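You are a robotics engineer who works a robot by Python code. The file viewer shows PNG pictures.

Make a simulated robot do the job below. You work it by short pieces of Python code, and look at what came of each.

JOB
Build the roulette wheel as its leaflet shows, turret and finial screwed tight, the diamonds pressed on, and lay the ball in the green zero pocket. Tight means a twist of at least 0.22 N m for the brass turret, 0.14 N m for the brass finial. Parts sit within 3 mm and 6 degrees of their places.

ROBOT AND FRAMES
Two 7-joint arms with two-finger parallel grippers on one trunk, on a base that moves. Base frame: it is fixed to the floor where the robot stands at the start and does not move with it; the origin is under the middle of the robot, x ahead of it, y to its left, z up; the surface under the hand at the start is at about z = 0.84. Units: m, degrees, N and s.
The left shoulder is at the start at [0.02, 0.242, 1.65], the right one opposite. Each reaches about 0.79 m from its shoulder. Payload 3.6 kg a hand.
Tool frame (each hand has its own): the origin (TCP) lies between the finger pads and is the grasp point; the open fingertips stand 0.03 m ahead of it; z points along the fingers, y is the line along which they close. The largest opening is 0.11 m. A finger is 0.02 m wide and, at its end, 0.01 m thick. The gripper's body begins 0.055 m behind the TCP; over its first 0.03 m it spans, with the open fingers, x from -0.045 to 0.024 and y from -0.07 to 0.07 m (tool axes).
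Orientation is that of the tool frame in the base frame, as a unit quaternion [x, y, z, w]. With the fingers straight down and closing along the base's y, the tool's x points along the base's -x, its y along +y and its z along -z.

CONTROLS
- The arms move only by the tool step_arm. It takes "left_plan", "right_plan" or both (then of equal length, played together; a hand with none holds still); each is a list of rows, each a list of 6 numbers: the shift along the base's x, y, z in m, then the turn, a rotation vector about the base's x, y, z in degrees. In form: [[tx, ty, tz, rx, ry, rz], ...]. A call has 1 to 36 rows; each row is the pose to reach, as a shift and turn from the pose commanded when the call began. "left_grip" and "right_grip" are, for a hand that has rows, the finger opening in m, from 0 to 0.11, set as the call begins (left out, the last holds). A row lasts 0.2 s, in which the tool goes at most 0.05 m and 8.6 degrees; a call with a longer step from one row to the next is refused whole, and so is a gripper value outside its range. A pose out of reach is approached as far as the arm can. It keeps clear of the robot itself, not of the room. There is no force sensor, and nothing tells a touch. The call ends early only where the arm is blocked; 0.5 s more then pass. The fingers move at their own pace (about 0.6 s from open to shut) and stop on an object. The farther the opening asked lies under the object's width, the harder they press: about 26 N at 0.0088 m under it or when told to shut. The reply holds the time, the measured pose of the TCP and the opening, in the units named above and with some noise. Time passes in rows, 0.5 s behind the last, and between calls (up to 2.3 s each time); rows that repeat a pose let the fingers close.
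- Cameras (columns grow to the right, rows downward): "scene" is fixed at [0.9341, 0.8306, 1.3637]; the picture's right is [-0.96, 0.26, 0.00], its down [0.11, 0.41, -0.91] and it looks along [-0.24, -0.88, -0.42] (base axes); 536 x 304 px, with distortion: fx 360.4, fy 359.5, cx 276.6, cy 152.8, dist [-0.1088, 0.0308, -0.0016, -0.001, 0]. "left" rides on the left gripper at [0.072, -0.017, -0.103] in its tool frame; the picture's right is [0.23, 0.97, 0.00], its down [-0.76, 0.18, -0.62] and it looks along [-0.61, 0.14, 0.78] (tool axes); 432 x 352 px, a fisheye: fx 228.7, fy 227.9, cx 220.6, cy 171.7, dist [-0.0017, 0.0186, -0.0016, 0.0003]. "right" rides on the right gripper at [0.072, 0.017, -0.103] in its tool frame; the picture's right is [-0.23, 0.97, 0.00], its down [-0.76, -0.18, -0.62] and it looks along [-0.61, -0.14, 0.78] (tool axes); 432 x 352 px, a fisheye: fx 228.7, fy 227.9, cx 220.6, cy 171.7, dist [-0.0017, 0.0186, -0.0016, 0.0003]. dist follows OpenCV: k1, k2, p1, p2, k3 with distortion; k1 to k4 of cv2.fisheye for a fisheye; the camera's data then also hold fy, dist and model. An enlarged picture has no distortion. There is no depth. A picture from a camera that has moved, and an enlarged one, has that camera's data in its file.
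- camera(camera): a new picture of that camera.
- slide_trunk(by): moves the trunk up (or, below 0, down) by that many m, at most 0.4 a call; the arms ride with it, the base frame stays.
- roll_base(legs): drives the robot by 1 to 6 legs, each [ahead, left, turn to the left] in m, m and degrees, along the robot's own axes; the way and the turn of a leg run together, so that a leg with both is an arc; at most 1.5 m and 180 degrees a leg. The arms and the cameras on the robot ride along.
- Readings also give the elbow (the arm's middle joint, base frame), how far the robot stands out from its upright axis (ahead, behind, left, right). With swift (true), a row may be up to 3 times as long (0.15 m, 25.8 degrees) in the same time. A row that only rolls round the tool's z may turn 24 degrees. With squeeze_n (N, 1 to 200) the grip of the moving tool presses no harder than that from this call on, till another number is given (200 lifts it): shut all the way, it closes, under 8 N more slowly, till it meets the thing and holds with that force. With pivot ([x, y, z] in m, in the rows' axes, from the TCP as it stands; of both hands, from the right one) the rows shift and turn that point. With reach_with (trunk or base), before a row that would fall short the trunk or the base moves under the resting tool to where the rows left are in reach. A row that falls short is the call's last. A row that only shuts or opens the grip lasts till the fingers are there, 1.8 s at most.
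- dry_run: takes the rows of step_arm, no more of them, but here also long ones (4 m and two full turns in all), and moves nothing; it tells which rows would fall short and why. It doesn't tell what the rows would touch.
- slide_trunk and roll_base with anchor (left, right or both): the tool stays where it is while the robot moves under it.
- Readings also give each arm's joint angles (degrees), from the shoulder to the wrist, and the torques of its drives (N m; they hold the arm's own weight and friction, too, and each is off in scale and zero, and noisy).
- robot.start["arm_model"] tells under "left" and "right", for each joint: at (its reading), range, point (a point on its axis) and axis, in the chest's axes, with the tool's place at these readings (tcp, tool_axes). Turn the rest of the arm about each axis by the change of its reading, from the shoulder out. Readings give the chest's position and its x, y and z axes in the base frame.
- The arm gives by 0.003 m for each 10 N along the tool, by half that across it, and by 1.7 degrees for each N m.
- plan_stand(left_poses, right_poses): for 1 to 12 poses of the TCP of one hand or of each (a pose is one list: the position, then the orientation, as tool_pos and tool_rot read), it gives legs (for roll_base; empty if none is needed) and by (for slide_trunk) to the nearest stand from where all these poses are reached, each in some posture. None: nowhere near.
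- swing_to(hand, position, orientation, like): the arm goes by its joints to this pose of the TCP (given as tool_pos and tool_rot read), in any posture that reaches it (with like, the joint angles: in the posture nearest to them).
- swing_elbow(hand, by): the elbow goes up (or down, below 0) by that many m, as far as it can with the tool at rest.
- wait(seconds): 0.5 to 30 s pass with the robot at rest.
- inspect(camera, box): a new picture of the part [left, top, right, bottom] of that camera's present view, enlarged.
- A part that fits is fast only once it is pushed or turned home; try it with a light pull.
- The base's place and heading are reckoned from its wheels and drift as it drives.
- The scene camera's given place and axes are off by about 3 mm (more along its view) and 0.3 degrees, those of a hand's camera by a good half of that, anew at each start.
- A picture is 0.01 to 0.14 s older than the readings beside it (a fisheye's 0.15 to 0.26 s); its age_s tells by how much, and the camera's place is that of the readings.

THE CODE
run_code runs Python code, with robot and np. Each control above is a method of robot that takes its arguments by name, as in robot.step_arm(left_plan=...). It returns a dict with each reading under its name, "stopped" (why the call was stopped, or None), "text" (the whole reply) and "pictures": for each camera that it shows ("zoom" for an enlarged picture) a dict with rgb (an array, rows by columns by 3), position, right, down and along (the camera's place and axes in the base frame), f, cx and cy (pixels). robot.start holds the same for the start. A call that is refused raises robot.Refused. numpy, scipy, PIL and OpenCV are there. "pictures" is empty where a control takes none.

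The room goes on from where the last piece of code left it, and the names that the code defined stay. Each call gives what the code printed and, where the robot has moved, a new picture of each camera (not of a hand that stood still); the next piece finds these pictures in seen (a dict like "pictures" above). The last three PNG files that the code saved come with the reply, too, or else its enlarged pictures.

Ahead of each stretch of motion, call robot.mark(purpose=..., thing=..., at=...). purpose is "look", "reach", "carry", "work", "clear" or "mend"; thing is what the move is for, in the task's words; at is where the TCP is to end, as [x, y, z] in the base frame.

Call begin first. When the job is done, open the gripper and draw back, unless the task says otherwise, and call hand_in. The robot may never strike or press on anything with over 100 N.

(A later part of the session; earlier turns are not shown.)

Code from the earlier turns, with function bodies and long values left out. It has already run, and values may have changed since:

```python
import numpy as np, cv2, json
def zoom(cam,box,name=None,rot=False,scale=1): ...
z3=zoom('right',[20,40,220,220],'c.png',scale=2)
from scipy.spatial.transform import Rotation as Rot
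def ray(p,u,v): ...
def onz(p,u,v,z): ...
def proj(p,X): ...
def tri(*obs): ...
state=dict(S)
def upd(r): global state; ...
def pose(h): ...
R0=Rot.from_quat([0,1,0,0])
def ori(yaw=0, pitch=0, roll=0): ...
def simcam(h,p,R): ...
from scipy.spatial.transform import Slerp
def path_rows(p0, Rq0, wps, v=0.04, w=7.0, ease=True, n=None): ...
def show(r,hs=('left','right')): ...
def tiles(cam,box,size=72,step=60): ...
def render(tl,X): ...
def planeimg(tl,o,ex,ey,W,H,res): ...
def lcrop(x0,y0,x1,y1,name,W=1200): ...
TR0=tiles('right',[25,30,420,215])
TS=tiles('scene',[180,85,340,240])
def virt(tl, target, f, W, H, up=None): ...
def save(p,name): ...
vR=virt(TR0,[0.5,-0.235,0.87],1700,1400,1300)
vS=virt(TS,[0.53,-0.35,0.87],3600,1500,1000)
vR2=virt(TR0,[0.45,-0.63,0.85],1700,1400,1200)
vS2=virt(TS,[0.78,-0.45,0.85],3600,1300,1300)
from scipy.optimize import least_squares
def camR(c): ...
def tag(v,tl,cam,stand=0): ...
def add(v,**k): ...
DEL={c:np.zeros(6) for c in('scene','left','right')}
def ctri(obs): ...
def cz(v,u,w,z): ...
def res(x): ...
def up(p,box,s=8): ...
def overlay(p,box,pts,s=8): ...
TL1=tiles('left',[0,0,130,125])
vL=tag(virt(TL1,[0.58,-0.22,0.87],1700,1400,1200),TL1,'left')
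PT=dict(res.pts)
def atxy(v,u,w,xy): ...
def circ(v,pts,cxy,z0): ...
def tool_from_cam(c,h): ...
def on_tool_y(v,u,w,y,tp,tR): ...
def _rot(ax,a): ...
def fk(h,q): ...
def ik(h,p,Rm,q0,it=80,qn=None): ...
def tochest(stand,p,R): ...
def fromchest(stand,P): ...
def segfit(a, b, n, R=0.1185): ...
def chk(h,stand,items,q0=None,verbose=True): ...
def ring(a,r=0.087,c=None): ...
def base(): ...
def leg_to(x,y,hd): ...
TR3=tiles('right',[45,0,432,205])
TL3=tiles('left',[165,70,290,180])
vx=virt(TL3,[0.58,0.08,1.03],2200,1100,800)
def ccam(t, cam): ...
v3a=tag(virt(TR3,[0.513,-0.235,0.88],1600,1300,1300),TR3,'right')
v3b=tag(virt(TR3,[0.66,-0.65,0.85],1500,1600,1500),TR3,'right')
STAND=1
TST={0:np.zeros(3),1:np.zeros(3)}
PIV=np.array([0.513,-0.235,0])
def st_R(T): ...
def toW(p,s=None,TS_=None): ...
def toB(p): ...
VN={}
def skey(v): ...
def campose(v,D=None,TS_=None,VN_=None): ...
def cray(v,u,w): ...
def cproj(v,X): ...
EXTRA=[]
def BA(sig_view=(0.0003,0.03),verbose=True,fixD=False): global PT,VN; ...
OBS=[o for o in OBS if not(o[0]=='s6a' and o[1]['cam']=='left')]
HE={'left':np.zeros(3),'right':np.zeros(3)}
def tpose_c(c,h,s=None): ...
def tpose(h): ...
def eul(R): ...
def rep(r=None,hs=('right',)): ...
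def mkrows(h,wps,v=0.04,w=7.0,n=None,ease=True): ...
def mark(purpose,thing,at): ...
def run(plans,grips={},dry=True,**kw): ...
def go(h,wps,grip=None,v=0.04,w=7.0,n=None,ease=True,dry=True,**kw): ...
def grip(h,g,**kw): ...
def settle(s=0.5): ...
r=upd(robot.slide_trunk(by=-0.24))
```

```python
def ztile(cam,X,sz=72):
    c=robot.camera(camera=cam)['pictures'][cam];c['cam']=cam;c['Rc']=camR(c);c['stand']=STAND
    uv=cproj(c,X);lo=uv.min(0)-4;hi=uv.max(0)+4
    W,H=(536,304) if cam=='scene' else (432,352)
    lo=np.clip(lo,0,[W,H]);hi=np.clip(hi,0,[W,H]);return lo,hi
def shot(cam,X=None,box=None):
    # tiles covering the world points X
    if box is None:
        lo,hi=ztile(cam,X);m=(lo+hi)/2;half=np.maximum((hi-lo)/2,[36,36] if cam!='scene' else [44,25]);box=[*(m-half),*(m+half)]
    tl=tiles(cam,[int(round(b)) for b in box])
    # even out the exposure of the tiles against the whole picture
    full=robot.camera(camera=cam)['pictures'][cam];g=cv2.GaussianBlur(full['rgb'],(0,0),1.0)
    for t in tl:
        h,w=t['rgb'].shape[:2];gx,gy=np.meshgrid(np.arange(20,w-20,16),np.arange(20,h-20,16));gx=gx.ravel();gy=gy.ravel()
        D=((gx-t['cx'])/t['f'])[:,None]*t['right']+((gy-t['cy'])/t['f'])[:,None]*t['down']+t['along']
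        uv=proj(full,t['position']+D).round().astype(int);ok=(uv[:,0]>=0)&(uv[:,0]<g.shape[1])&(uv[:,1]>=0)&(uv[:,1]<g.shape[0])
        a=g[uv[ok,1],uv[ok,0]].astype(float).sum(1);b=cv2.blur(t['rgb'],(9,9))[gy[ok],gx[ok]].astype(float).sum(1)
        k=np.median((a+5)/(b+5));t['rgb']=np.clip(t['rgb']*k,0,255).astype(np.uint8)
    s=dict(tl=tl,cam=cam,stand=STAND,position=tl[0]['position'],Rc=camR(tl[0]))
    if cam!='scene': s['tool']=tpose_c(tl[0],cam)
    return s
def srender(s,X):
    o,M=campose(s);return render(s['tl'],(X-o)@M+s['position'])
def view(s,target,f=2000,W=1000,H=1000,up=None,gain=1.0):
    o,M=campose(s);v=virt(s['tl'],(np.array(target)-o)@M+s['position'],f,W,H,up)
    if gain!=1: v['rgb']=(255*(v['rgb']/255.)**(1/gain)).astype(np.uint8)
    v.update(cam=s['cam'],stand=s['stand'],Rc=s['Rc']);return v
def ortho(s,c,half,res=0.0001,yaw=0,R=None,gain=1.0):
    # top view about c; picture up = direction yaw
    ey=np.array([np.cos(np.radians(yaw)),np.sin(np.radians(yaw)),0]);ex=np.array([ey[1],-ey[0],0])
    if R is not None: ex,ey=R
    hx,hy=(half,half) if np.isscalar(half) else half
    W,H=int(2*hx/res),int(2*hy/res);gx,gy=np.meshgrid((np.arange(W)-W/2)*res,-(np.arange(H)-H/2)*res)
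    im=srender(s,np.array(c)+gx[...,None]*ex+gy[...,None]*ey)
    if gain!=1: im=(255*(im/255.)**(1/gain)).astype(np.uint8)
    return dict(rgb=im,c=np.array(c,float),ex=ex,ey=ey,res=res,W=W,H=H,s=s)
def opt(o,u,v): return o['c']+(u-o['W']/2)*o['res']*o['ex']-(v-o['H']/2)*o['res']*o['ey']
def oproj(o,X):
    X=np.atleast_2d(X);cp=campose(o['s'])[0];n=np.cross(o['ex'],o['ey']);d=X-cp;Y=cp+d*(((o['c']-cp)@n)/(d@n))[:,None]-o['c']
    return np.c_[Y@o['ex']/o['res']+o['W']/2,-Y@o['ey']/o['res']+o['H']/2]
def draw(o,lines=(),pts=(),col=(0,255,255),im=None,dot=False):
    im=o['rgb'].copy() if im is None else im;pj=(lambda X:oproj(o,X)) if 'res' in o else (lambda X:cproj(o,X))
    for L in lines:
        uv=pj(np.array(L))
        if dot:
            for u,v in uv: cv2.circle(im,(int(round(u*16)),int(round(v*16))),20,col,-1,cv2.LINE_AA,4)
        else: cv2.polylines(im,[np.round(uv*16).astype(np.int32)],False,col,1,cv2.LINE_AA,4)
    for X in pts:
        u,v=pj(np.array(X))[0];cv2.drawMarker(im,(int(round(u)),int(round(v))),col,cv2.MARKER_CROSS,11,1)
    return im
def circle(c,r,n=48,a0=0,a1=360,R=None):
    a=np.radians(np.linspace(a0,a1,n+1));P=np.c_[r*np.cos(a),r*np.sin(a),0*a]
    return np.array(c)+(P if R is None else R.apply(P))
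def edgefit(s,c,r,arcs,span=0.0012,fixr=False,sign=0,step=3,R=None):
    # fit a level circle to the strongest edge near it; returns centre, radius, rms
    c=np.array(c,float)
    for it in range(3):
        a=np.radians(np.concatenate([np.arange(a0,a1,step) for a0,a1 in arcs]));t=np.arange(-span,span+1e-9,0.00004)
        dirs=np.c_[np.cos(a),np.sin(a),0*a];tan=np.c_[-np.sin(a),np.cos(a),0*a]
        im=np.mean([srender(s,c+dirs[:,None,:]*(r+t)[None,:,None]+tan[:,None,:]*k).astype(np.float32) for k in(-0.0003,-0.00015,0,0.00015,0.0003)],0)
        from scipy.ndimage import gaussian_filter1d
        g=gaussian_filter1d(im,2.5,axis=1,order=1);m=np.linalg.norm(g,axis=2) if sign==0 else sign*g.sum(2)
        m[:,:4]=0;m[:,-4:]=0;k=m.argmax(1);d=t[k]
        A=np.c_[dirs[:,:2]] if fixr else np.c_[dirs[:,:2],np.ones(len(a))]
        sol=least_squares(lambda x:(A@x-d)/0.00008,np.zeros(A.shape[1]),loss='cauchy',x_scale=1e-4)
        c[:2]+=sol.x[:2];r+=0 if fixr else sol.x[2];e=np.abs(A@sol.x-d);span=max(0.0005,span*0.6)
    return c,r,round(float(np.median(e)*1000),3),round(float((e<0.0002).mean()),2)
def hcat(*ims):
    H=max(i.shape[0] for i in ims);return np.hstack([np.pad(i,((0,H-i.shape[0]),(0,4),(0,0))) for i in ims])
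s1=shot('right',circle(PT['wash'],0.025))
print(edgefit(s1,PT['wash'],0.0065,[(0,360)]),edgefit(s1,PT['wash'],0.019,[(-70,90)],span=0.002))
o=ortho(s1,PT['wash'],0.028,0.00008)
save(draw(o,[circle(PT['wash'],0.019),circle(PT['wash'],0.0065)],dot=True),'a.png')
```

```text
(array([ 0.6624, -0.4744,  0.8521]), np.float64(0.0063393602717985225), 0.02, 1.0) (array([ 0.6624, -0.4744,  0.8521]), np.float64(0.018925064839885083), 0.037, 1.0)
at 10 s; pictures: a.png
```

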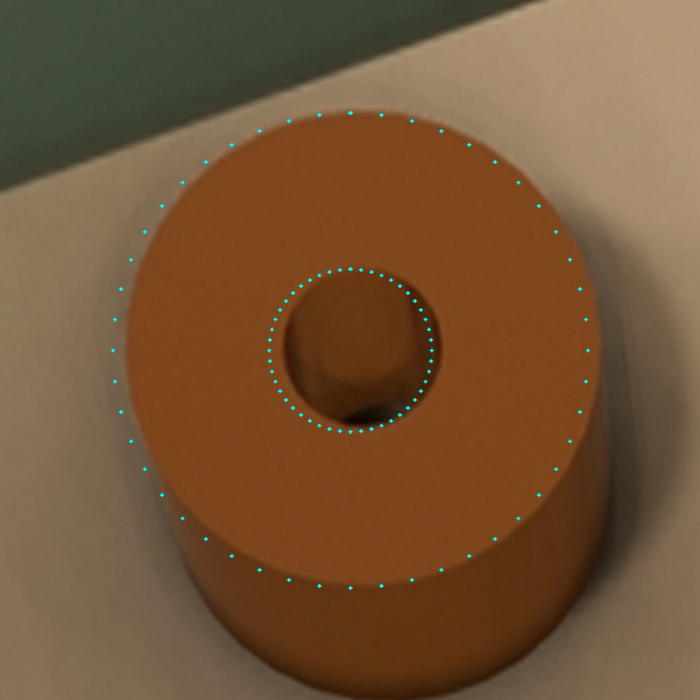

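```python
def path_rows(p0,Rq0,wps,v=0.04,w=7.0,ease=True,n=None,blend=0.03,acc=0.02,wyaw=None):
    P=[np.array(p0,float)]+[np.array(a,float) for a,b in wps];Q=[Rq0]+[b for a,b in wps]
    K=len(P);P=np.array(P);sl=Slerp(np.arange(K),Rot.concatenate(Q))
    u=np.linspace(0,K-1,(K-1)*200+1);X=np.array([np.interp(u,np.arange(K),P[:,k]) for k in range(3)]).T
    for i in range(1,K-1):   # round the corners
        la,lb=np.linalg.norm(P[i]-P[i-1]),np.linalg.norm(P[i+1]-P[i])
        if min(la,lb)<1e-4: continue
        fa,fb=min(0.45,blend/la),min(0.45,blend/lb);m=(u>=i-fa)&(u<=i+fb);t=((u[m]-(i-fa))/(fa+fb))[:,None]
        X[m]=(1-t)**2*(P[i]+(P[i-1]-P[i])*fa)+2*t*(1-t)*P[i]+t*t*(P[i]+(P[i+1]-P[i])*fb)
    Rs=sl(u);dl=np.linalg.norm(np.diff(X,axis=0),axis=1);da=np.degrees((Rs[1:]*Rs[:-1].inv()).magnitude())
    ds=np.maximum(np.maximum(dl,da*v/w),1e-9);s=np.r_[0,np.cumsum(ds)];sm=(s[1:]+s[:-1])/2
    sp=np.minimum(v,np.sqrt(2*acc*np.minimum(sm,(s[-1]-sm)*0.5))+0.001) if ease else np.full(len(sm),v)
    T=np.r_[0,np.cumsum(ds/sp)];N=n or max(1,int(np.ceil(T[-1]-1e-6)))
    ui=np.interp(np.arange(1,N+1)/N*T[-1],T,u);rows=[]
    for t in ui:
        p=np.array([np.interp(t,u,X[:,k]) for k in range(3)])
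        rows.append([float(x) for x in (*(p-P[0]),*np.degrees((sl(min(t,K-1))*Rq0.inv()).as_rotvec()))])
    return rows
def mkrows(h,wps,v=0.045,w=8.0,n=None,ease=True,blend=0.03):
    p,R=tpose(h);Ri=Rot.from_matrix(st_R(TST[STAND]).T)
    return path_rows(toB(p),Ri*R,[(toB(a),Ri*b) for a,b in wps],v,w,ease,n,blend)
def go(h,wps,grip=None,v=0.045,w=8.0,n=None,ease=True,dry=True,blend=0.03,**kw):
    return run({h:mkrows(h,wps,v,w,n,ease,blend)},{h:grip},dry,**kw)
def go2(wl,wr,gl=None,gr=None,v=0.045,w=8.0,**kw):
    n=max(len(mkrows('left',wl,v,w)),len(mkrows('right',wr,v,w)))
    return run({'left':mkrows('left',wl,v,w,n),'right':mkrows('right',wr,v,w,n)},{'left':gl,'right':gr},True,**kw)
WP=np.array([0.6624,-0.4744,0.8521])
mark('reach','washer',[*WP[:2],0.8735])
r=go2([([0.29,-0.04,1.04],ori(-45,40))],[([*WP[:2],0.925],ori(20)),([*WP[:2],0.8735],ori(20))],gr=0.056)
settle();rep(r,('left','right'))
s2=shot('right',circle(WP,0.045));tp,tR=s2['tool']
c,rr,_,_=e=edgefit(s2,WP,0.0063,[(0,360)],span=0.002);print(e,tR.inv().apply(c-tp))
def finger_lines(tp,tR,w):
    L=[]
    for sg in(1,-1):
        y=sg*w/2;L.append(tp+tR.apply([[0.01,y,0.0],[0.01,y,0.03],[-0.01,y,0.03],[-0.01,y,0.0]]))
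    return L
v2=view(s2,tp+tR.apply([0,0,0.02]),1800,1300,900);save(draw(v2,finger_lines(tp,tR,state['right_gripper_width'])),'a.png')
```

```text
t=12.9 
  left [ 0.2894 -0.0399  1.0396] [-44.8   39.8   -0.38] w=0.1101 j [-18, 58, -20, 132, 72, -56, -12] elb [-0.06   0.15   1.237] tq [3.1, 6.24, 4.33, 4.97, 0.16, 0.46, 0.06]
  right [ 0.6628 -0.4741  0.8727] [19.85  0.02 -0.01] w=0.0560 j [31, 23, -30, 52, 60, -88, 33] elb [ 0.416 -0.582  1.167] tq [13.62, 3.91, 2.92, 4.41, -0.11, -0.08, 0.06]
(array([ 0.6625, -0.4746,  0.8521]), np.float64(0.006340304705017209), 0.005, 0.98) [ 0.0005 -0.0003  0.0206]
at 13 s; pictures: scene, right, left, a.png
```

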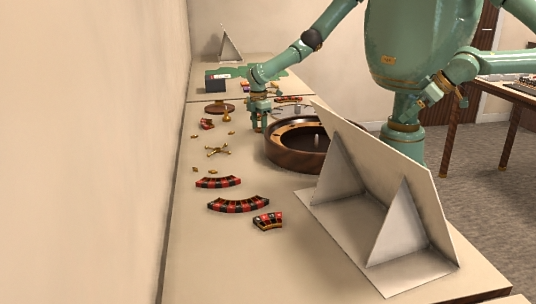

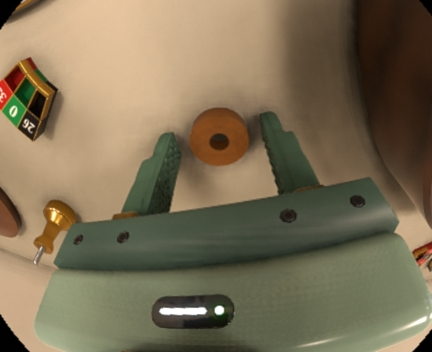

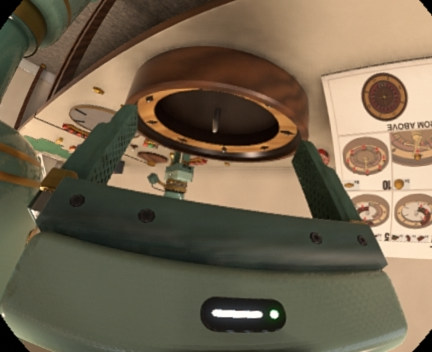

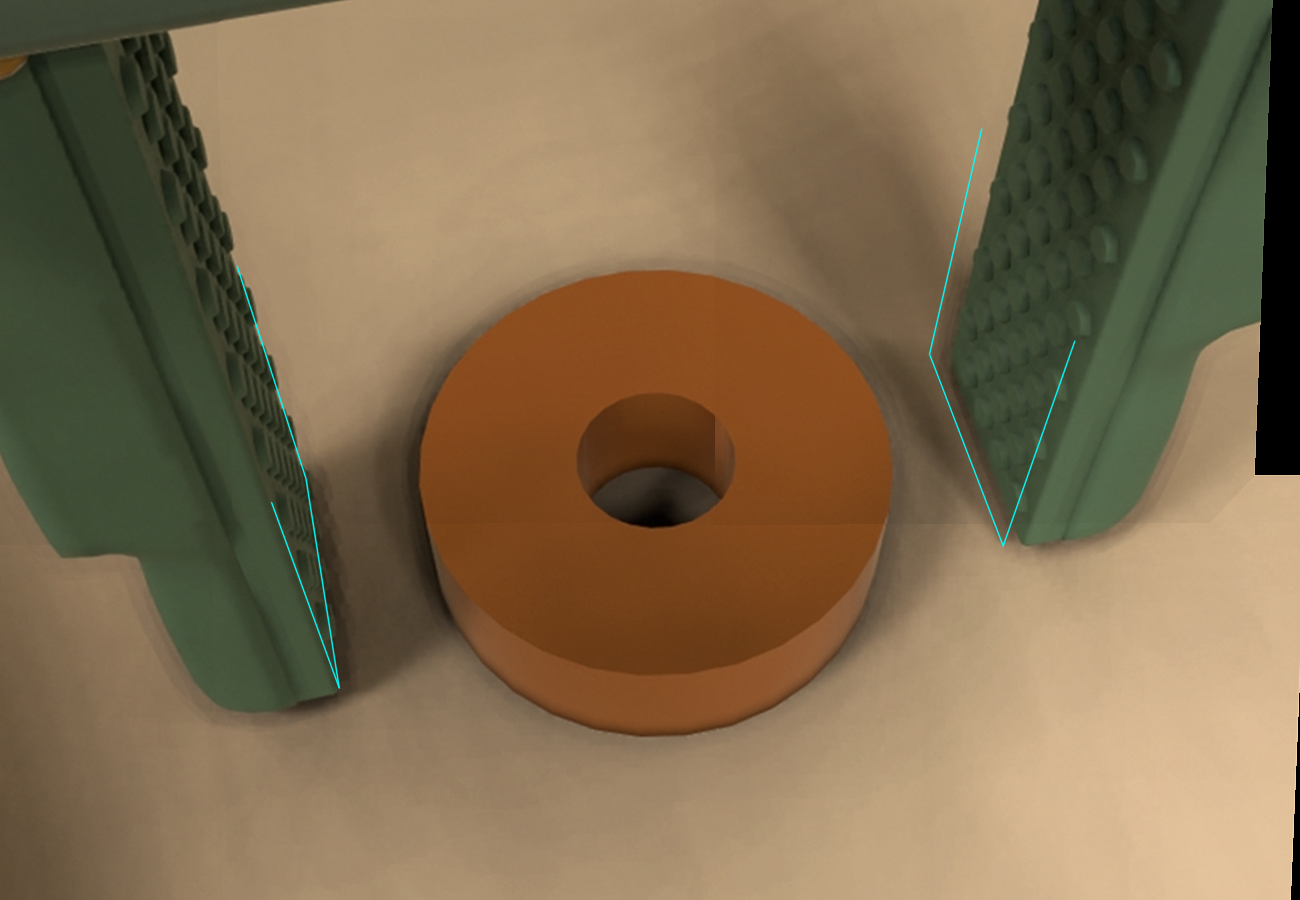

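```python
FOBS={'right':[(v2,336,692,1,1,0.056),(v2,1024,543,1,-1,0.056),(v2,951,368,-1,-1,0.056),(vR,506,669,1,1,0.1102),(vR,580,490,-1,1,0.1102),(vR2,489,723,1,-1,0.1102),(vR2,325,650,-1,-1,0.1102)],'left':[]}
def fitHE(h,verbose=True):
    rs=[]
    for v,u,w,xs,sg,wd in FOBS[h]:
        c=dict(position=v['position'],right=v['Rc'][:,0],down=v['Rc'][:,1],along=v['Rc'][:,2]);p,R=tool_from_cam(c,h)
        dl=DEL[h];o=v['position']+v['Rc']@dl[:3];d=v['Rc']@Rot.from_rotvec(dl[3:]).apply(v['Rc'].T@ray(v,u,w)[1])
        rs.append((R.inv().apply(o-p),R.inv().apply(d),xs,sg,wd))
    def f(x):
        out=[]
        for o,d,xs,sg,wd in rs:
            X=np.array([xs*x[3],sg*(wd/2+x[4]),0.0298])+x[:3]-o;out+=list((X-d*(X@d))/0.00015)
        return np.r_[out,(x[3]-0.0097)/0.0003,(x[4]-0.0006)/0.0005]
    s=least_squares(f,[0,0,0,0.01,0],x_scale=1e-3);HE[h]=s.x[:3]
    if verbose: print('HE',h,s.x*1000,s.cost)
fitHE('right')
mark('carry','washer',[*PT['C'][:2],0.947])
r=grip('right',0.0);rep(r)
zg=tpose('right')[0][2];print('grasp z',zg)
C=PT['C'].copy()
r=go('right',[([*WP[:2],0.965],ori(20)),([C[0]+0.012,C[1]-0.02,0.965],ori(30)),([*C[:2],0.947],ori(30))],blend=0.04);settle();rep(r)
s3=shot('right',box=[0,0,432,215])
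o=ortho(s3,[*C[:2],0.8875],0.17,0.0003,yaw=30,gain=1.3);save(draw(o,[circle([*C[:2],0.8875],0.125,120)],[PT[n] for n in PT if n[0]=='p'],dot=True),'a.png')
```

```text
HE right [ 0.6548 -0.7927  0.193   9.6072  0.9158] 26.498477900260173
t=13.9 
  right [ 0.6633 -0.4754  0.8719] [20.24 -0.02 -0.02] w=0.0371 j [31, 23, -30, 52, 60, -88, 32] elb [ 0.416 -0.582  1.167] tq [13.59, 3.72, 2.9, 4.24, -0.16, -0.13, 0.13]
grasp z 0.8718913630139742
t=17.1 
  right [ 0.514  -0.2338  0.9474] [29.73 -0.26 -0.06] w=0.0371 j [28, 3, -44, 78, 60, -117, 72] elb [ 0.37  -0.484  1.14 ] tq [13.21, -3.63, 2.7, 5.35, -0.03, -0.14, 0.12]
at 17 s; pictures: scene, right, a.png
```

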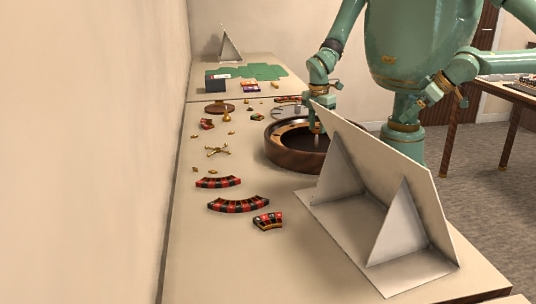

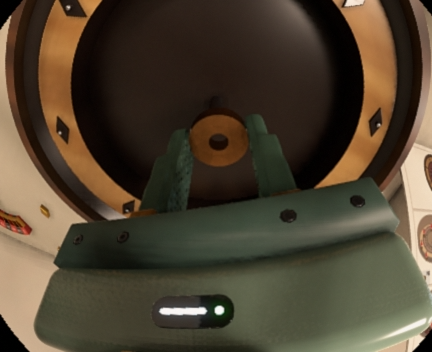

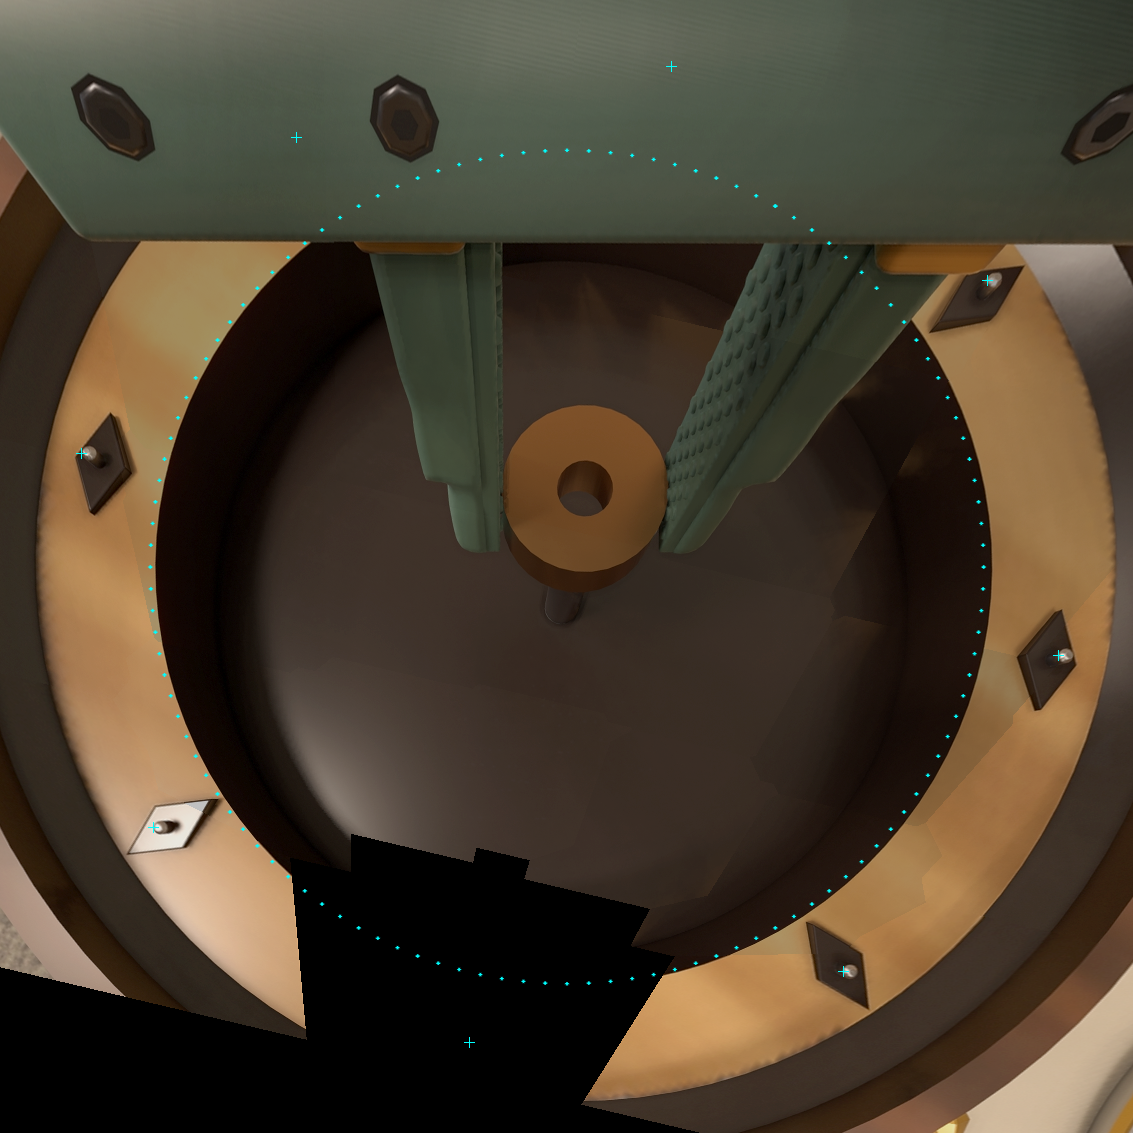

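```python
def relarcs(yaw,arcs): return [(yaw+a,yaw+b) for a,b in arcs]
def apron(s,arcs,c=None,z=0.8875,span=0.004):
    c=PT['C'] if c is None else c
    return edgefit(s,[c[0],c[1],z],0.125,arcs,span=span,sign=1,step=1.5)
e=apron(s3,relarcs(30,[(45,130),(-160,-60)]));print('apron',e)
tp,tR=s3['tool']
wz=0.8521+tp[2]-zg
e2=edgefit(s3,[*tp[:2],wz],0.00634,[(0,360)],span=0.002);print('hole',e2,tR.inv().apply(e2[0]-tp))
print('outer',edgefit(s3,e2[0],0.01893,relarcs(30,[(-70,70),(120,240)]),span=0.001))
print('diff',(e[0]-e2[0])[:2]*1000)
p,R=pose('right');print('reading',toW(p),eul(R),'camera',tp,eul(tR))
sl=shot('left',[[*C[:2],0.86],[*C[:2],0.95]])
vl=view(sl,[*C[:2],0.905],4000,700,800,gain=1.4);save(draw(vl,[[[*e[0][:2],0.85],[*e[0][:2],0.95]]]),'a.png')
ss=shot('scene',[[*C[:2],0.86],[*C[:2],0.95]])
vs=view(ss,[*C[:2],0.905],9000,700,800,gain=1.4);save(hcat(draw(vl,[[[*e[0][:2],0.85],[*e[0][:2],0.95]]]),draw(vs,[[[*e[0][:2],0.85],[*e[0][:2],0.95]]])),'a.png')
```

```text
apron (array([ 0.5148, -0.2361,  0.8875]), np.float64(0.12546463789718632), 0.042, 1.0)
hole (array([ 0.5137, -0.2338,  0.9276]), np.float64(0.006308943579671682), 0.001, 1.0) [0.0001 0.0002 0.0198]
outer (array([ 0.5137, -0.2338,  0.9276]), np.float64(0.018846477459876422), 0.02, 1.0)
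diff [ 1.0729 -2.3047]
reading [ 0.5127 -0.2326  0.948 ] [29.55 -0.36 -0.02] camera [ 0.514  -0.2338  0.9474] [29.73 -0.26 -0.06]
at 17 s; pictures: a.png
```

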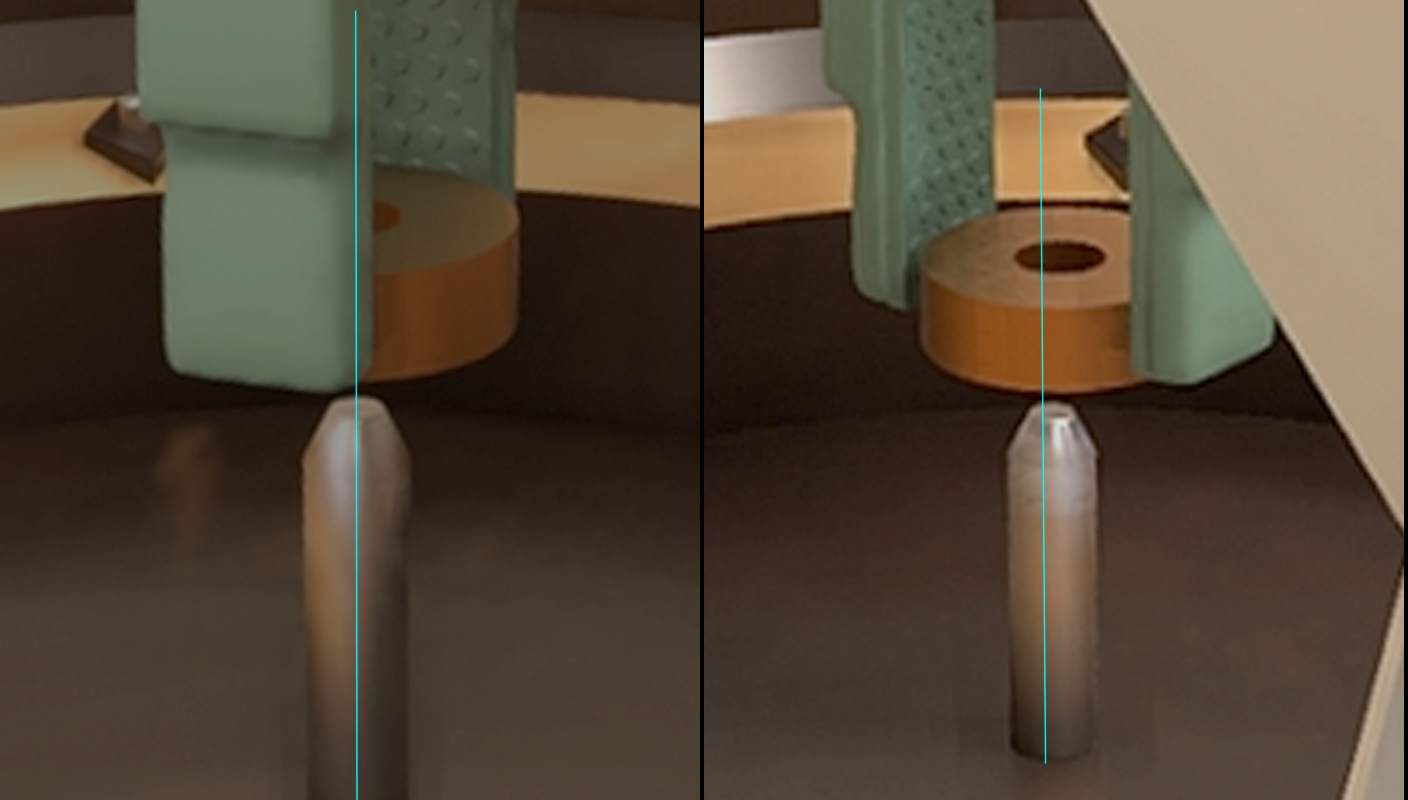

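```python
Cc=e[0][:2]
for u,v in [(560,261),(905,560),(228,580)]:
    X=opt(o,u,v);cp=campose(s3)[0];d=X-cp
    f=lambda z:np.linalg.norm((cp+d*(z[0]-cp[2])/d[2])[:2]-Cc)-0.12546
    print('floor',least_squares(f,[0.853]).x)
print(atxy(vs,1055-704,742,PT['C'][:2]),atxy(vs,1052-704,411,PT['C'][:2]))
d=e[0]-e2[0];tgt=np.array([tp[0]+d[0],tp[1]+d[1],zg+0.0135])
mark('carry','washer',tgt)
r=go('right',[([*tgt[:2],0.941],ori(30)),(tgt,ori(30))],v=0.012,blend=0.003);settle();rep(r);print(tgt)
s4=shot('right',box=[20,0,412,200]);tp,tR=s4['tool']
e=apron(s4,relarcs(30,[(75,110),(-125,-75)]));print('apron',e)
e2=edgefit(s4,[*tp[:2],tp[2]-0.0198],0.01885,relarcs(30,[(-70,70),(150,210)]),span=0.001);print('outer',e2,tR.inv().apply(e2[0]-tp))
ss=shot('scene',[[*C[:2],0.86],[*C[:2],0.95]]);vs=view(ss,[*C[:2],0.87],9000,700,600,gain=1.6)
save(hcat(vs['rgb'],view(s4,[*C[:2],0.865],1400,700,600,gain=1.5)['rgb']),'a.png')
```

```text
floor [0.8536]
floor [0.8538]
floor [0.8457]
[ 0.5139 -0.2344  0.8537] [ 0.514  -0.2345  0.9034]
t=19.0 
  right [ 0.5135 -0.2364  0.8848] [30.25  0.41  0.02] w=0.0371 j [28, 3, -48, 65, 52, -99, 62] elb [ 0.371 -0.481  1.14 ] tq [12.02, -2.48, 2.39, 4.87, -0.14, -0.07, 0.09]
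[ 0.515  -0.2361  0.8854]
apron (array([ 0.5126, -0.2365,  0.8875]), np.float64(0.12409099908745488), 0.005, 1.0)
outer (array([ 0.5134, -0.2363,  0.865 ]), np.float64(0.018879387699366656), 0.023, 0.84) [0.0001 0.0001 0.0198]
at 19 s; pictures: scene, right, a.png
```

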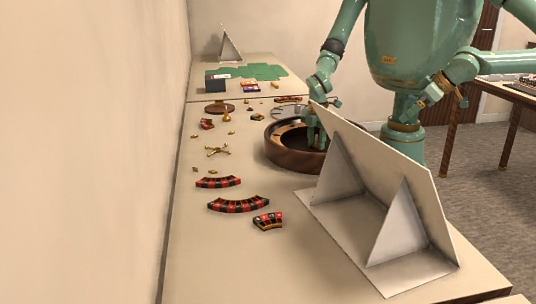

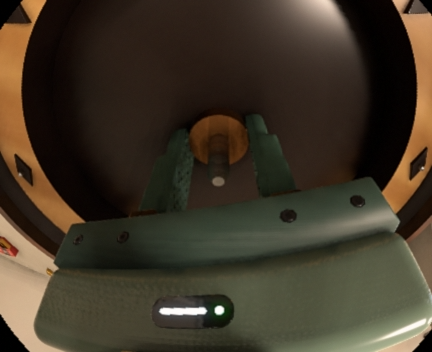

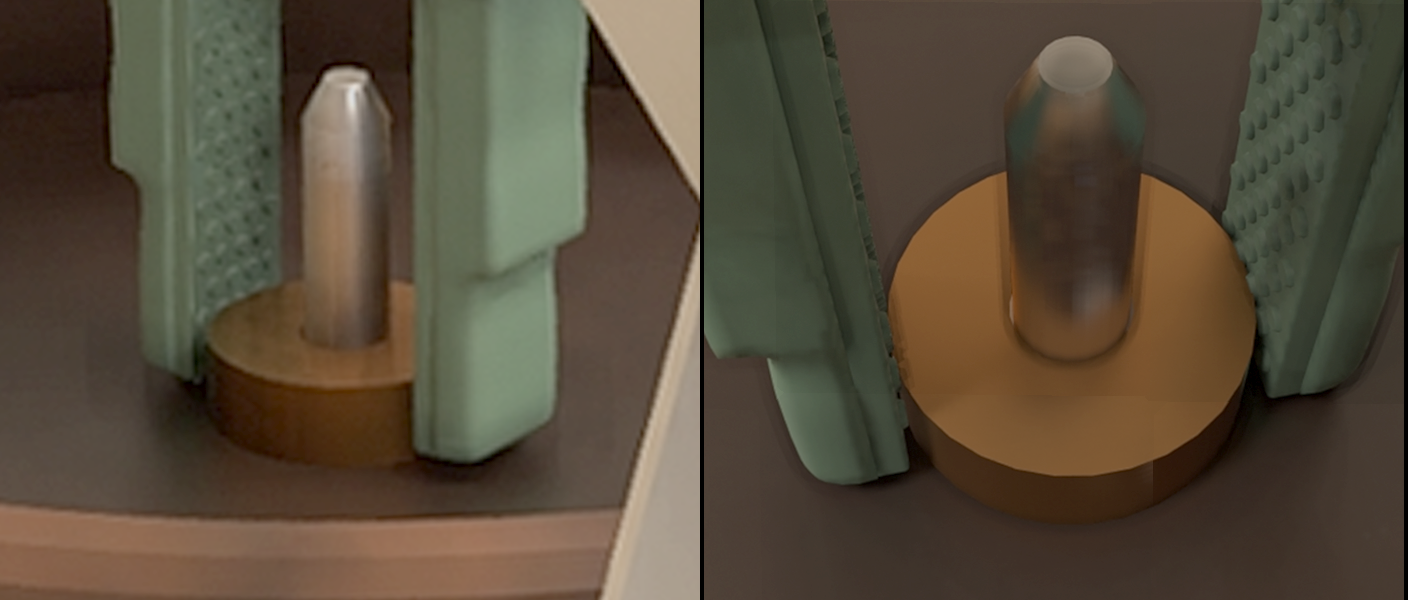

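```python
def asshot(tl,cam,stand): 
    s=dict(tl=tl,cam=cam,stand=stand,position=tl[0]['position'],Rc=camR(tl[0]));return s
sR0=asshot(TR0,'right',0);sR3=asshot(TR3,'right',1);sL1=asshot(TL1,'left',0);sS=asshot(TS,'scene',0)
sl2=shot('left',circle([*C[:2],0.89],0.17))
ZP=0.8959;ZSEAT=0.892
def pinpos(k,c=None,z=ZP): 
    c=PT['C'] if c is None else c;a=np.radians(k+PT['Apin']);return np.array([c[0]+0.1419*np.cos(a),c[1]+0.1419*np.sin(a),z])
PINS=[18,63,108,153,198,243,288,333]
def seatpoly(k,c=None,z=ZSEAT,L=0.0145,Wd=0.0075):
    p=pinpos(k,c,z);a=np.radians(k+PT['Apin']+(0 if k%90==63 else 90));u=np.array([np.cos(a),np.sin(a),0]);v=np.array([-u[1],u[0],0])
    return np.array([p+L*u,p+Wd*v,p-L*u,p-Wd*v,p+L*u])
ims=[]
for s,ks,c_ in [(s3,[108,153,243,288,333],[0.5148,-0.2361]),(sR0,[18,108,153,198,243],None),(sR3,[63,108,198,243,288],None)]:
    row=[]
    for k in ks:
        o=ortho(s,pinpos(k,c_,ZSEAT),0.018,0.0001,yaw=k,gain=1.6);row.append(draw(o,[seatpoly(k,c_),[pinpos(k,c_,ZSEAT),pinpos(k,c_)]]))
    ims.append(hcat(*row))
save(np.vstack(ims),'a.png')
```

```text
at 19 s; pictures: a.png
```

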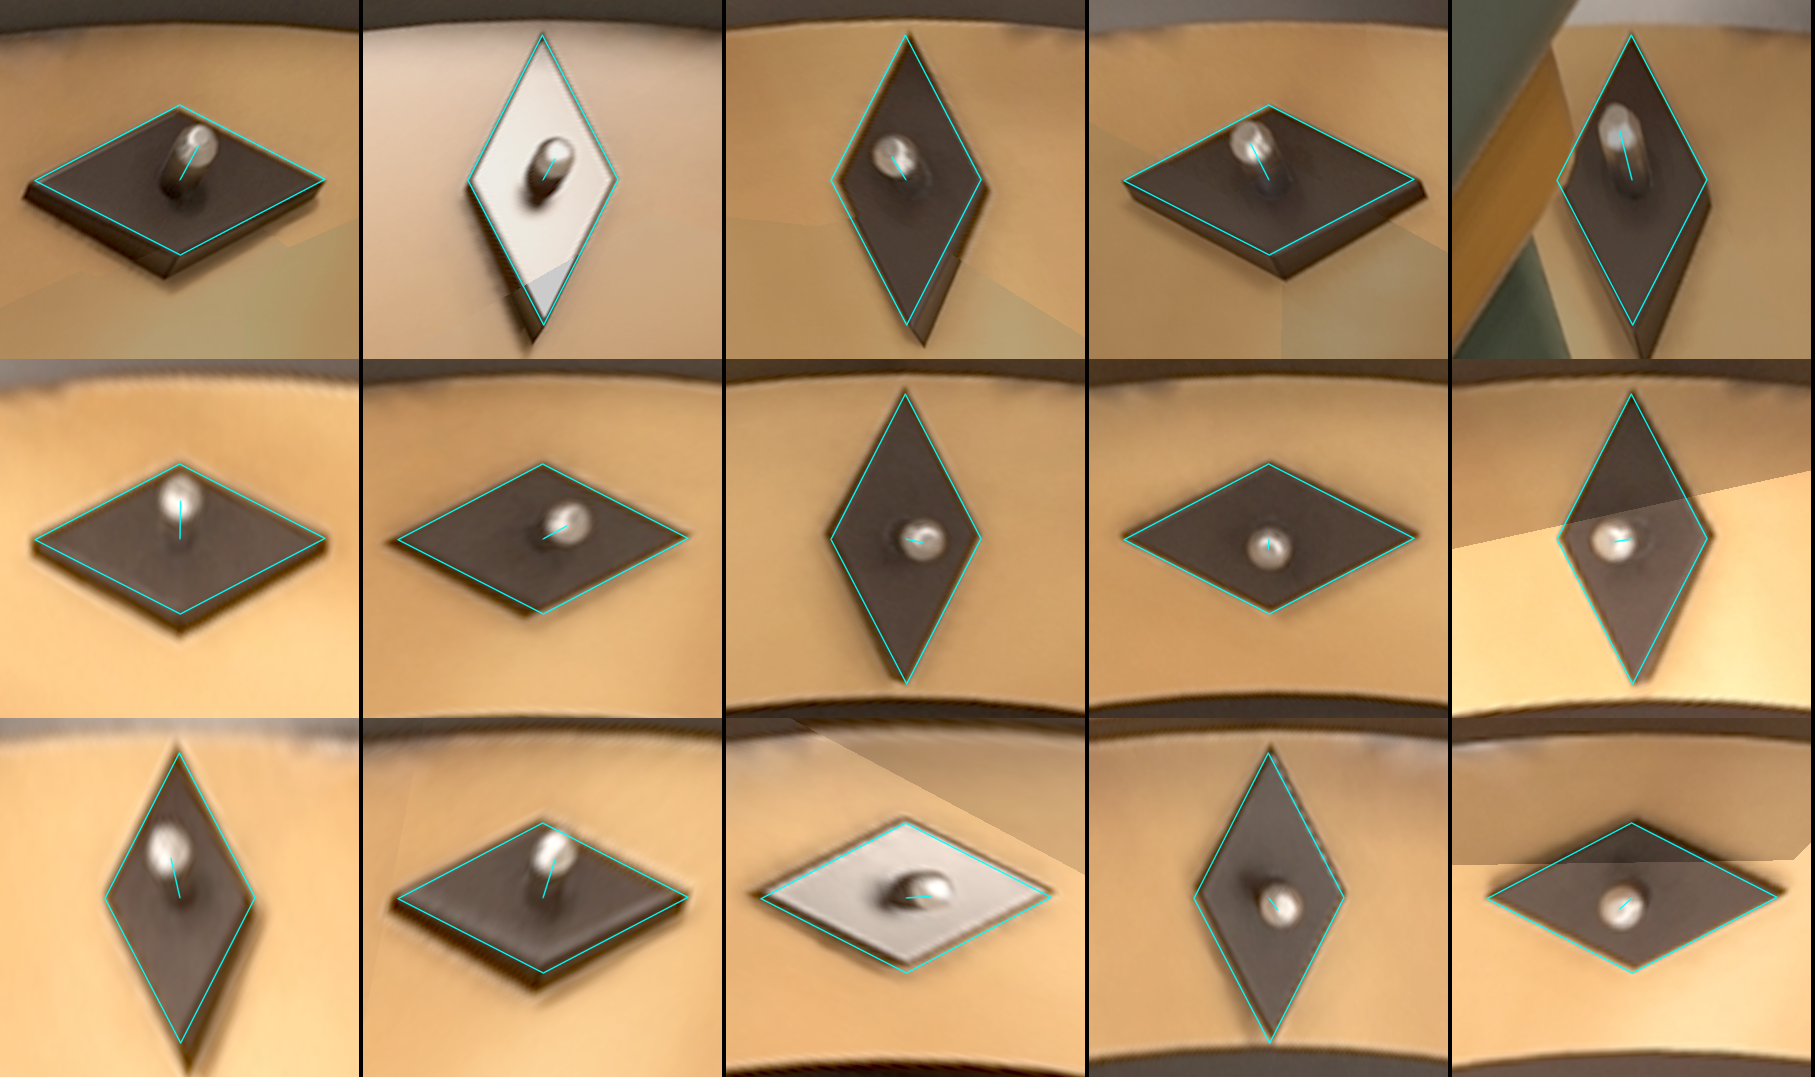

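```python
from scipy.ndimage import gaussian_filter1d
BM=dict(rin=0.1253,zin=0.8875,Rs=0.1419,zs=0.892,L=0.015,Wd=0.008,rrim=0.1668,zrim=0.9144,A=0.27)
C=PT['C'].copy()
def bowl_edges(M,cam):
    # sample points P, outward normal N (level), kind
    out=[]
    a=np.radians(np.arange(0,360,2.0));d=np.c_[np.cos(a),np.sin(a),0*a]
    out.append((np.r_[C[:2],M['zin']]+d*M['rin'],d,np.zeros(len(a))))
    out.append((np.r_[C[:2],M['zrim']]+d*M['rrim'],d,np.ones(len(a))))
    for k in PINS:
        ak=np.radians(k+M['A']);p=np.r_[C[:2]+M['Rs']*np.array([np.cos(ak),np.sin(ak)]),M['zs']]
        b=ak+(0 if k%90==63 else np.pi/2);u=np.array([np.cos(b),np.sin(b),0]);v=np.array([-u[1],u[0],0])
        V=[p+M['L']*u,p+M['Wd']*v,p-M['L']*u,p-M['Wd']*v]
        for i in range(4):
            A_,B_=V[i],V[(i+1)%4];t=np.linspace(0.15,0.85,6)[:,None];e=(B_-A_)/np.linalg.norm(B_-A_);n=np.array([e[1],-e[0],0])
            out.append((A_+(B_-A_)*t,np.tile(n,(6,1)),np.full(6,2)))
    return [np.concatenate(x) for x in zip(*out)]
def scan(s,P,N,span,stepm=0.00005):
    t=np.arange(-span-0.0008,span+0.0008,stepm);T=np.c_[-N[:,1],N[:,0],0*N[:,0]]
    ims=[srender(s,P[:,None,:]+N[:,None,:]*t[None,:,None]+T[:,None,:]*k).astype(np.float32) for k in(-0.0004,0,0.0004)]
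    ok=np.min([i.sum(2).min(1) for i in ims],0)>0
    return t,np.mean(ims,0),ok
def find_bowl_edges(s,span):
    cp=campose(s)[0];P,N,K=bowl_edges(BM,cp);t,im,ok=scan(s,P,N,span)
    dist=np.linalg.norm(P-cp,axis=1);sig=max(2,np.median(dist)/1372/0.00005*(0.6 if s['cam']=='scene' else 0.9))
    lin=im[...,0]-im[...,2]*0.9
    g=gaussian_filter1d(lin,sig,axis=1,order=1);g[:,np.abs(t)>span]=0;k=g.argmax(1);i=np.arange(len(P));kk=np.clip(k,1,len(t)-2)
    y0,y1,y2=g[i,kk-1],g[i,kk],g[i,kk+1];off=t[kk]+0.00005*np.clip(0.5*(y0-y2)/(y0-2*y1+y2-1e-9),-1,1)
    co=im[i,np.clip(k+14,0,len(t)-1)];ci=im[i,np.clip(k-14,0,len(t)-1)]
    orange=(co[:,0]>1.12*co[:,1])&(co[:,0]>1.4*co[:,2]);con=(co[:,0]-co[:,2]*0.9)-(ci[:,0]-ci[:,2]*0.9)
    notgreen=ci[:,1]<ci[:,0]*1.02+2
    away=np.einsum('ij,ij->i',N,P-cp)/dist>0.03
    ok&=orange&notgreen&(np.abs(off)<span*0.97)&(con>np.where(K==1,10,25))&((K!=2)|away)
    X=P+N*off[:,None];o,M=campose(s);D=(X-o)@M@s['Rc'];D/=np.linalg.norm(D,axis=1)[:,None]
    return dict(i=np.where(ok)[0],D=D[ok],K=K[ok])
FS={'left':0.0,'right':0.0,'scene':0.0}
def edge_res(s,E,M,vn,fs=0.0):
    o,Mx=campose(s,VN_={skey(s):vn});P,N,K=M;P=P[E['i']];N=N[E['i']];D=E['D']
    if fs:
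        th=np.arccos(np.clip(D[:,2],-1,1));k=np.sin(th*(1+fs))/np.sin(th);D=np.c_[D[:,:2]*k[:,None],np.cos(th*(1+fs))]
    d=D@(Mx@s['Rc']).T;T=np.c_[-N[:,1],N[:,0],0*N[:,0]];n=np.cross(T,d);n/=np.linalg.norm(n,axis=1)[:,None]
    e=np.einsum('ij,ij->i',n,P-o);return e/(0.00004+np.linalg.norm(P-o,axis=1)*0.0003)*np.where(E['K']==1,0.5,1)
def loc(s,spans=(0.004,0.0015,0.0007),prior=(0.002,0.1),verbose=True):
    key=skey(s);vn=np.array(VN.get(key,np.zeros(6)));M=bowl_edges(BM,None)
    for sp in spans:
        VN[key]=vn;E=find_bowl_edges(s,sp)
        f=lambda x:np.r_[edge_res(s,E,M,x),x[:3]/prior[0]*2,x[3:]/np.radians(prior[1])*2]
        vn=least_squares(f,vn,x_scale=1e-3,loss='cauchy' if sp<0.002 else 'soft_l1').x
    VN[key]=vn;s['E']=E;e=edge_res(s,E,M,vn)
    if verbose: print('loc',s['cam'],'n',[int((E['K']==k).sum()) for k in range(3)],'med %.2f in %.2f'%(np.median(np.abs(e)),(np.abs(e)<2).mean()),'dW',(campose(s)[0]-campose(s,VN_={})[0])*1000,'rot',np.degrees(s['Rc']@vn[3:]).round(2))
    return s
SH=[sR0,sR3,s3,s4,sL1,sl2,sS]
for s in SH: loc(s,prior=(0.002,0.15))
keysM=['rin','zin','Rs','zs','L','Wd','rrim','zrim']
def joint(SH,usefs=True):
    def f(x):
        M=dict(BM);M.update(dict(zip(keysM,x[:8])));Me=bowl_edges(M,None);out=[]
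        for j,s in enumerate(SH):
            vn=x[10+6*j:16+6*j];out+=[edge_res(s,s['E'],Me,vn,{'left':x[8],'right':x[9],'scene':0}[s['cam']]),vn[:3]/0.0005,vn[3:]/np.radians(0.05)]
        return np.concatenate(out+[x[8:10]/(0.01 if usefs else 1e-6)])
    x0=np.concatenate([[BM[k] for k in keysM],[0,0]]+[VN[skey(s)] for s in SH])
    so=least_squares(f,x0,x_scale=1e-3,loss='soft_l1',max_nfev=40);x=so.x
    print('cost',so.cost,dict(zip(keysM,x[:8].round(5))),'fs',x[8:10])
    for j,s in enumerate(SH): vn=x[10+6*j:16+6*j];print(s['cam'],(s['Rc']@vn[:3]*1000).round(2),np.degrees(s['Rc']@vn[3:]).round(3))
    return x
x1=joint(SH,True);x2=joint(SH,False)
```

```text
loc right n [147, 140, 72] med 0.40 in 0.97 dW [ 1.004  -0.2516  0.0349] rot [0.02 0.12 0.02]
loc right n [158, 131, 83] med 0.48 in 0.99 dW [ 0.2625  0.4042 -0.8392] rot [ 0.04  0.04 -0.07]
loc right n [106, 80, 63] med 1.56 in 0.81 dW [-0.0485  1.7975  0.3273] rot [-0.03  0.22  0.09]
loc right n [92, 0, 39] med 0.45 in 0.83 dW [1.1613 2.2477 1.3299] rot [-0.09  0.2   0.02]
loc left n [177, 66, 74] med 0.40 in 0.96 dW [-0.709   0.0336 -2.2874] rot [-0.15 -0.07  0.07]
loc left n [160, 85, 65] med 0.50 in 0.97 dW [ 0.0729 -0.5029 -1.3276] rot [-0.09 -0.04  0.17]
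loc scene n [40, 77, 32] med 0.23 in 1.00 dW [-0.1961 -0.5283  2.0588] rot [ 0.08  0.02 -0.  ]
cost 217.69652474029152 {'rin': np.float64(0.12547), 'zin': np.float64(0.88811), 'Rs': np.float64(0.14214), 'zs': np.float64(0.89232), 'L': np.float64(0.0151), 'Wd': np.float64(0.00758), 'rrim': np.float64(0.16702), 'zrim': np.float64(0.91447)} fs [-0.0004  0.0018]
right [ 0.4  -0.26 -0.35] [-0.001 -0.001  0.008]
right [ 0.63  0.22 -0.81] [ 0.031 -0.01  -0.035]
right [-0.37  1.3   0.52] [0.096 0.101 0.066]
right [0.81 2.11 1.63] [-0.046  0.081  0.01 ]
left [-0.6   0.83 -0.7 ] [-0.142 -0.005  0.001]
left [ 0.03  0.34 -0.37] [-0.083 -0.005  0.091]
scene [ 0.02 -0.06  0.32] [-0.013  0.056  0.   ]
cost 222.0173751955631 {'rin': np.float64(0.12544), 'zin': np.float64(0.88785), 'Rs': np.float64(0.14209), 'zs': np.float64(0.89204), 'L': np.float64(0.01511), 'Wd': np.float64(0.00758), 'rrim': np.float64(0.16698), 'zrim': np.float64(0.91418)} fs [-0.  0.]
right [ 0.04 -0.26  0.01] [0.014 0.01  0.016]
right [ 0.6  -0.03 -0.38] [0.056 0.043 0.002]
right [-0.6   1.22  0.53] [0.102 0.095 0.063]
right [0.62 2.04 1.58] [-0.036  0.057  0.01 ]
left [-0.41  0.62 -1.24] [-0.136 -0.019  0.021]
left [ 0.24  0.17 -0.74] [-0.085 -0.007  0.092]
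scene [ 0.02 -0.03  0.23] [-0.006  0.055  0.   ]
at 19 s; pictures: none, as the robot has not moved
```

```python
BM.update(dict(zip(keysM,x2[:8])));BM['Wd']=0.0076
for j,s in enumerate(SH): VN[skey(s)]=x2[10+6*j:16+6*j]
ZP=BM['zs']+0.004;ZSEAT=BM['zs']
TST[2]=TST[1]+[-0.0005,0.0012,0];STAND=2
BIAS={'left':np.zeros(6),'right':np.zeros(6)}   # reported-frame shift of the camera and turn, from the last fix
def tool_of(s):
    h=s['cam'];c=dict(position=s['position'],right=s['Rc'][:,0],down=s['Rc'][:,1],along=s['Rc'][:,2])
    p,R=tool_from_cam(c,h);p=p+R.apply(HE[h]);o0=s['position']+s['Rc']@DEL[h][:3];M0=s['Rc']@Rot.from_rotvec(DEL[h][3:]).as_matrix()@s['Rc'].T
    o,M=campose(s);G=M@M0.T
    return o+G@(p-o0),Rot.from_matrix(G)*R
def withbias(c,h):
    s=dict(cam=h,stand=STAND,position=c['position'],Rc=camR(c))
    if h!='scene': VN[skey(s)]=np.r_[s['Rc'].T@BIAS[h][:3],s['Rc'].T@BIAS[h][3:]]
    return s
def tpose(h): return tool_of(withbias(robot.camera(camera=h)['pictures'][h],h))
_shot0=shot
def shot(cam,X=None,box=None):
    s=_shot0(cam,X,box)
    if cam!='scene': withbias(s['tl'][0],cam);s['tool']=tool_of(s)
    return s
def fix(s,prior=(0.002,0.08),spans=(0.004,0.0015,0.0007)):
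    loc(s,spans,prior);vn=VN[skey(s)];BIAS[s['cam']]=np.r_[s['Rc']@vn[:3],s['Rc']@vn[3:]];s['tool']=tool_of(s);print('  tool',s['tool'][0],eul(s['tool'][1]));return s
FULL=[0,0,432,215]
BIAS['right'][2]=0.0005
# rotor hub, from the earlier views
sHub=asshot(TR3,'right',1)
print(edgefit(sR3,[*PT['stud'][:2],0.8845],0.012,[(0,360)],span=0.002),edgefit(sR3,[*PT['stud'][:2],0.847],0.1233,[(-60,110)],span=0.002),edgefit(sR0,[*PT['stud'][:2],0.847],0.1233,[(-180,-20)],span=0.002))
HUB=np.array([0.4528,-0.6335])
p,R=tpose('right')
mark('clear','washer',[*p[:2],0.96])
r=grip('right',0.048)
mark('reach','rotor',[*HUB,0.935])
r=go('right',[([*p[:2],0.968],ori(30)),([0.475,-0.47,0.968],ori(20)),([*HUB,0.935],ori(10))],blend=0.04);settle();rep(r)
s5=shot('right',box=FULL);tp,tR=s5['tool']
o=ortho(s5,[*HUB,0.8845],0.025,0.00007,yaw=10);save(draw(o,[circle([*HUB,0.8845],0.012),circle([*HUB,0.8985],0.0025,16),circle([*HUB,0.844],0.014)],dot=True),'a.png')
```

```text
(array([ 0.4531, -0.6337,  0.8845]), np.float64(0.012874445078057038), 0.159, 0.52) (array([ 0.4525, -0.6336,  0.847 ]), np.float64(0.1229963665906057), 0.039, 0.93) (array([ 0.4537, -0.635 ,  0.847 ]), np.float64(0.12312141096766527), 0.077, 0.91)
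t=23.2 
  right [ 0.4521 -0.6326  0.9375] [10.13 -0.2   0.14] w=0.0483 j [-29, 52, -3, 113, 69, -88, 56] elb [ 0.233 -0.792  1.227] tq [2.56, 7.31, 4.47, 3.78, -0.09, -0.09, 0.1]
at 23 s; pictures: scene, right, a.png
```

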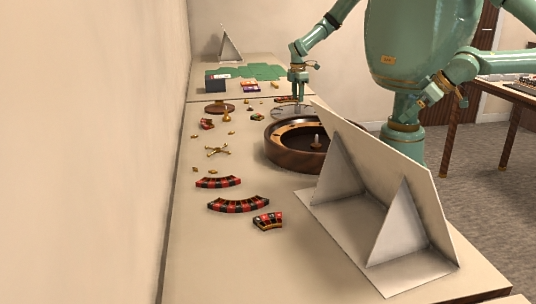

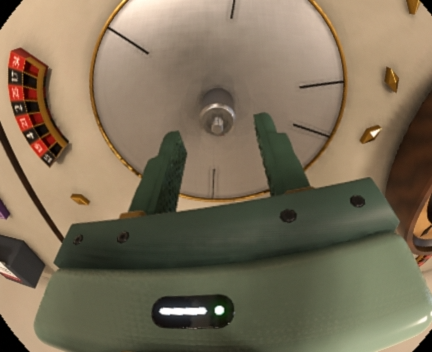

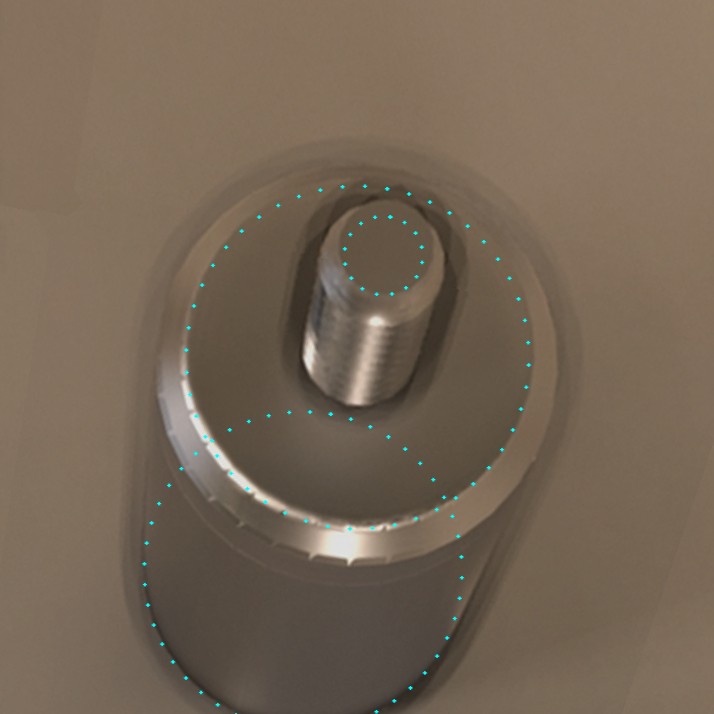

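```python
e=edgefit(s5,[*HUB,0.847],0.1232,relarcs(10,[(55,140),(-140,-55)]),span=0.0012,step=1.5);print(e)
e=edgefit(s5,[*HUB,0.847],0.120,relarcs(10,[(55,140),(-140,-55)]),span=0.0012,step=1.5);print(e)
RIBK=np.array([1.5,8.5,14.5,23.5,27.5,35.5])*360/37
def ribline(c,phi,k,z,r0=0.074,r1=0.120,off=0):
    a=np.radians(phi+RIBK[k]);d=np.array([np.cos(a),np.sin(a),0]);n=np.array([-d[1],d[0],0]);return np.array([np.r_[c[:2],z]+d*r0+n*off,np.r_[c[:2],z]+d*r1+n*off])
ims=[]
for k in range(6):
    L=ribline(HUB,86.3,k,0.847);o=ortho(s5,L.mean(0),(0.012,0.032),0.00008,yaw=86.3+RIBK[k],gain=1.2);ims.append(draw(o,[L,ribline(HUB,86.3,k,0.844)]));print(k,(campose(s5)[0]-L.mean(0))@o['ex'],(campose(s5)[0]-L.mean(0))@o['ey'],campose(s5)[0][2])
save(hcat(*ims),'a.png')
save(view(s5,[0.434,-0.84,0.85],2400,1400,700),'b.png')
```

```text
(array([ 0.4536, -0.6337,  0.847 ]), np.float64(0.12351937973890831), 0.025, 0.97)
(array([ 0.4521, -0.6336,  0.847 ]), np.float64(0.11992173109667442), 0.081, 0.75)
0 -0.07229807114966466 -0.077360872494193 1.040980410526305
1 -0.008733873240858725 -0.022592837177030214 1.040980410526305
2 0.05878063384597775 -0.05055063503322765 1.040980410526305
3 0.04890223334422177 -0.15375630357148531 1.040980410526305
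4 0.0023922411316386633 -0.17187979436082484 1.040980410526305
5 -0.07269513965348233 -0.11511416826442819 1.040980410526305
at 23 s; pictures: a.png, b.png
```

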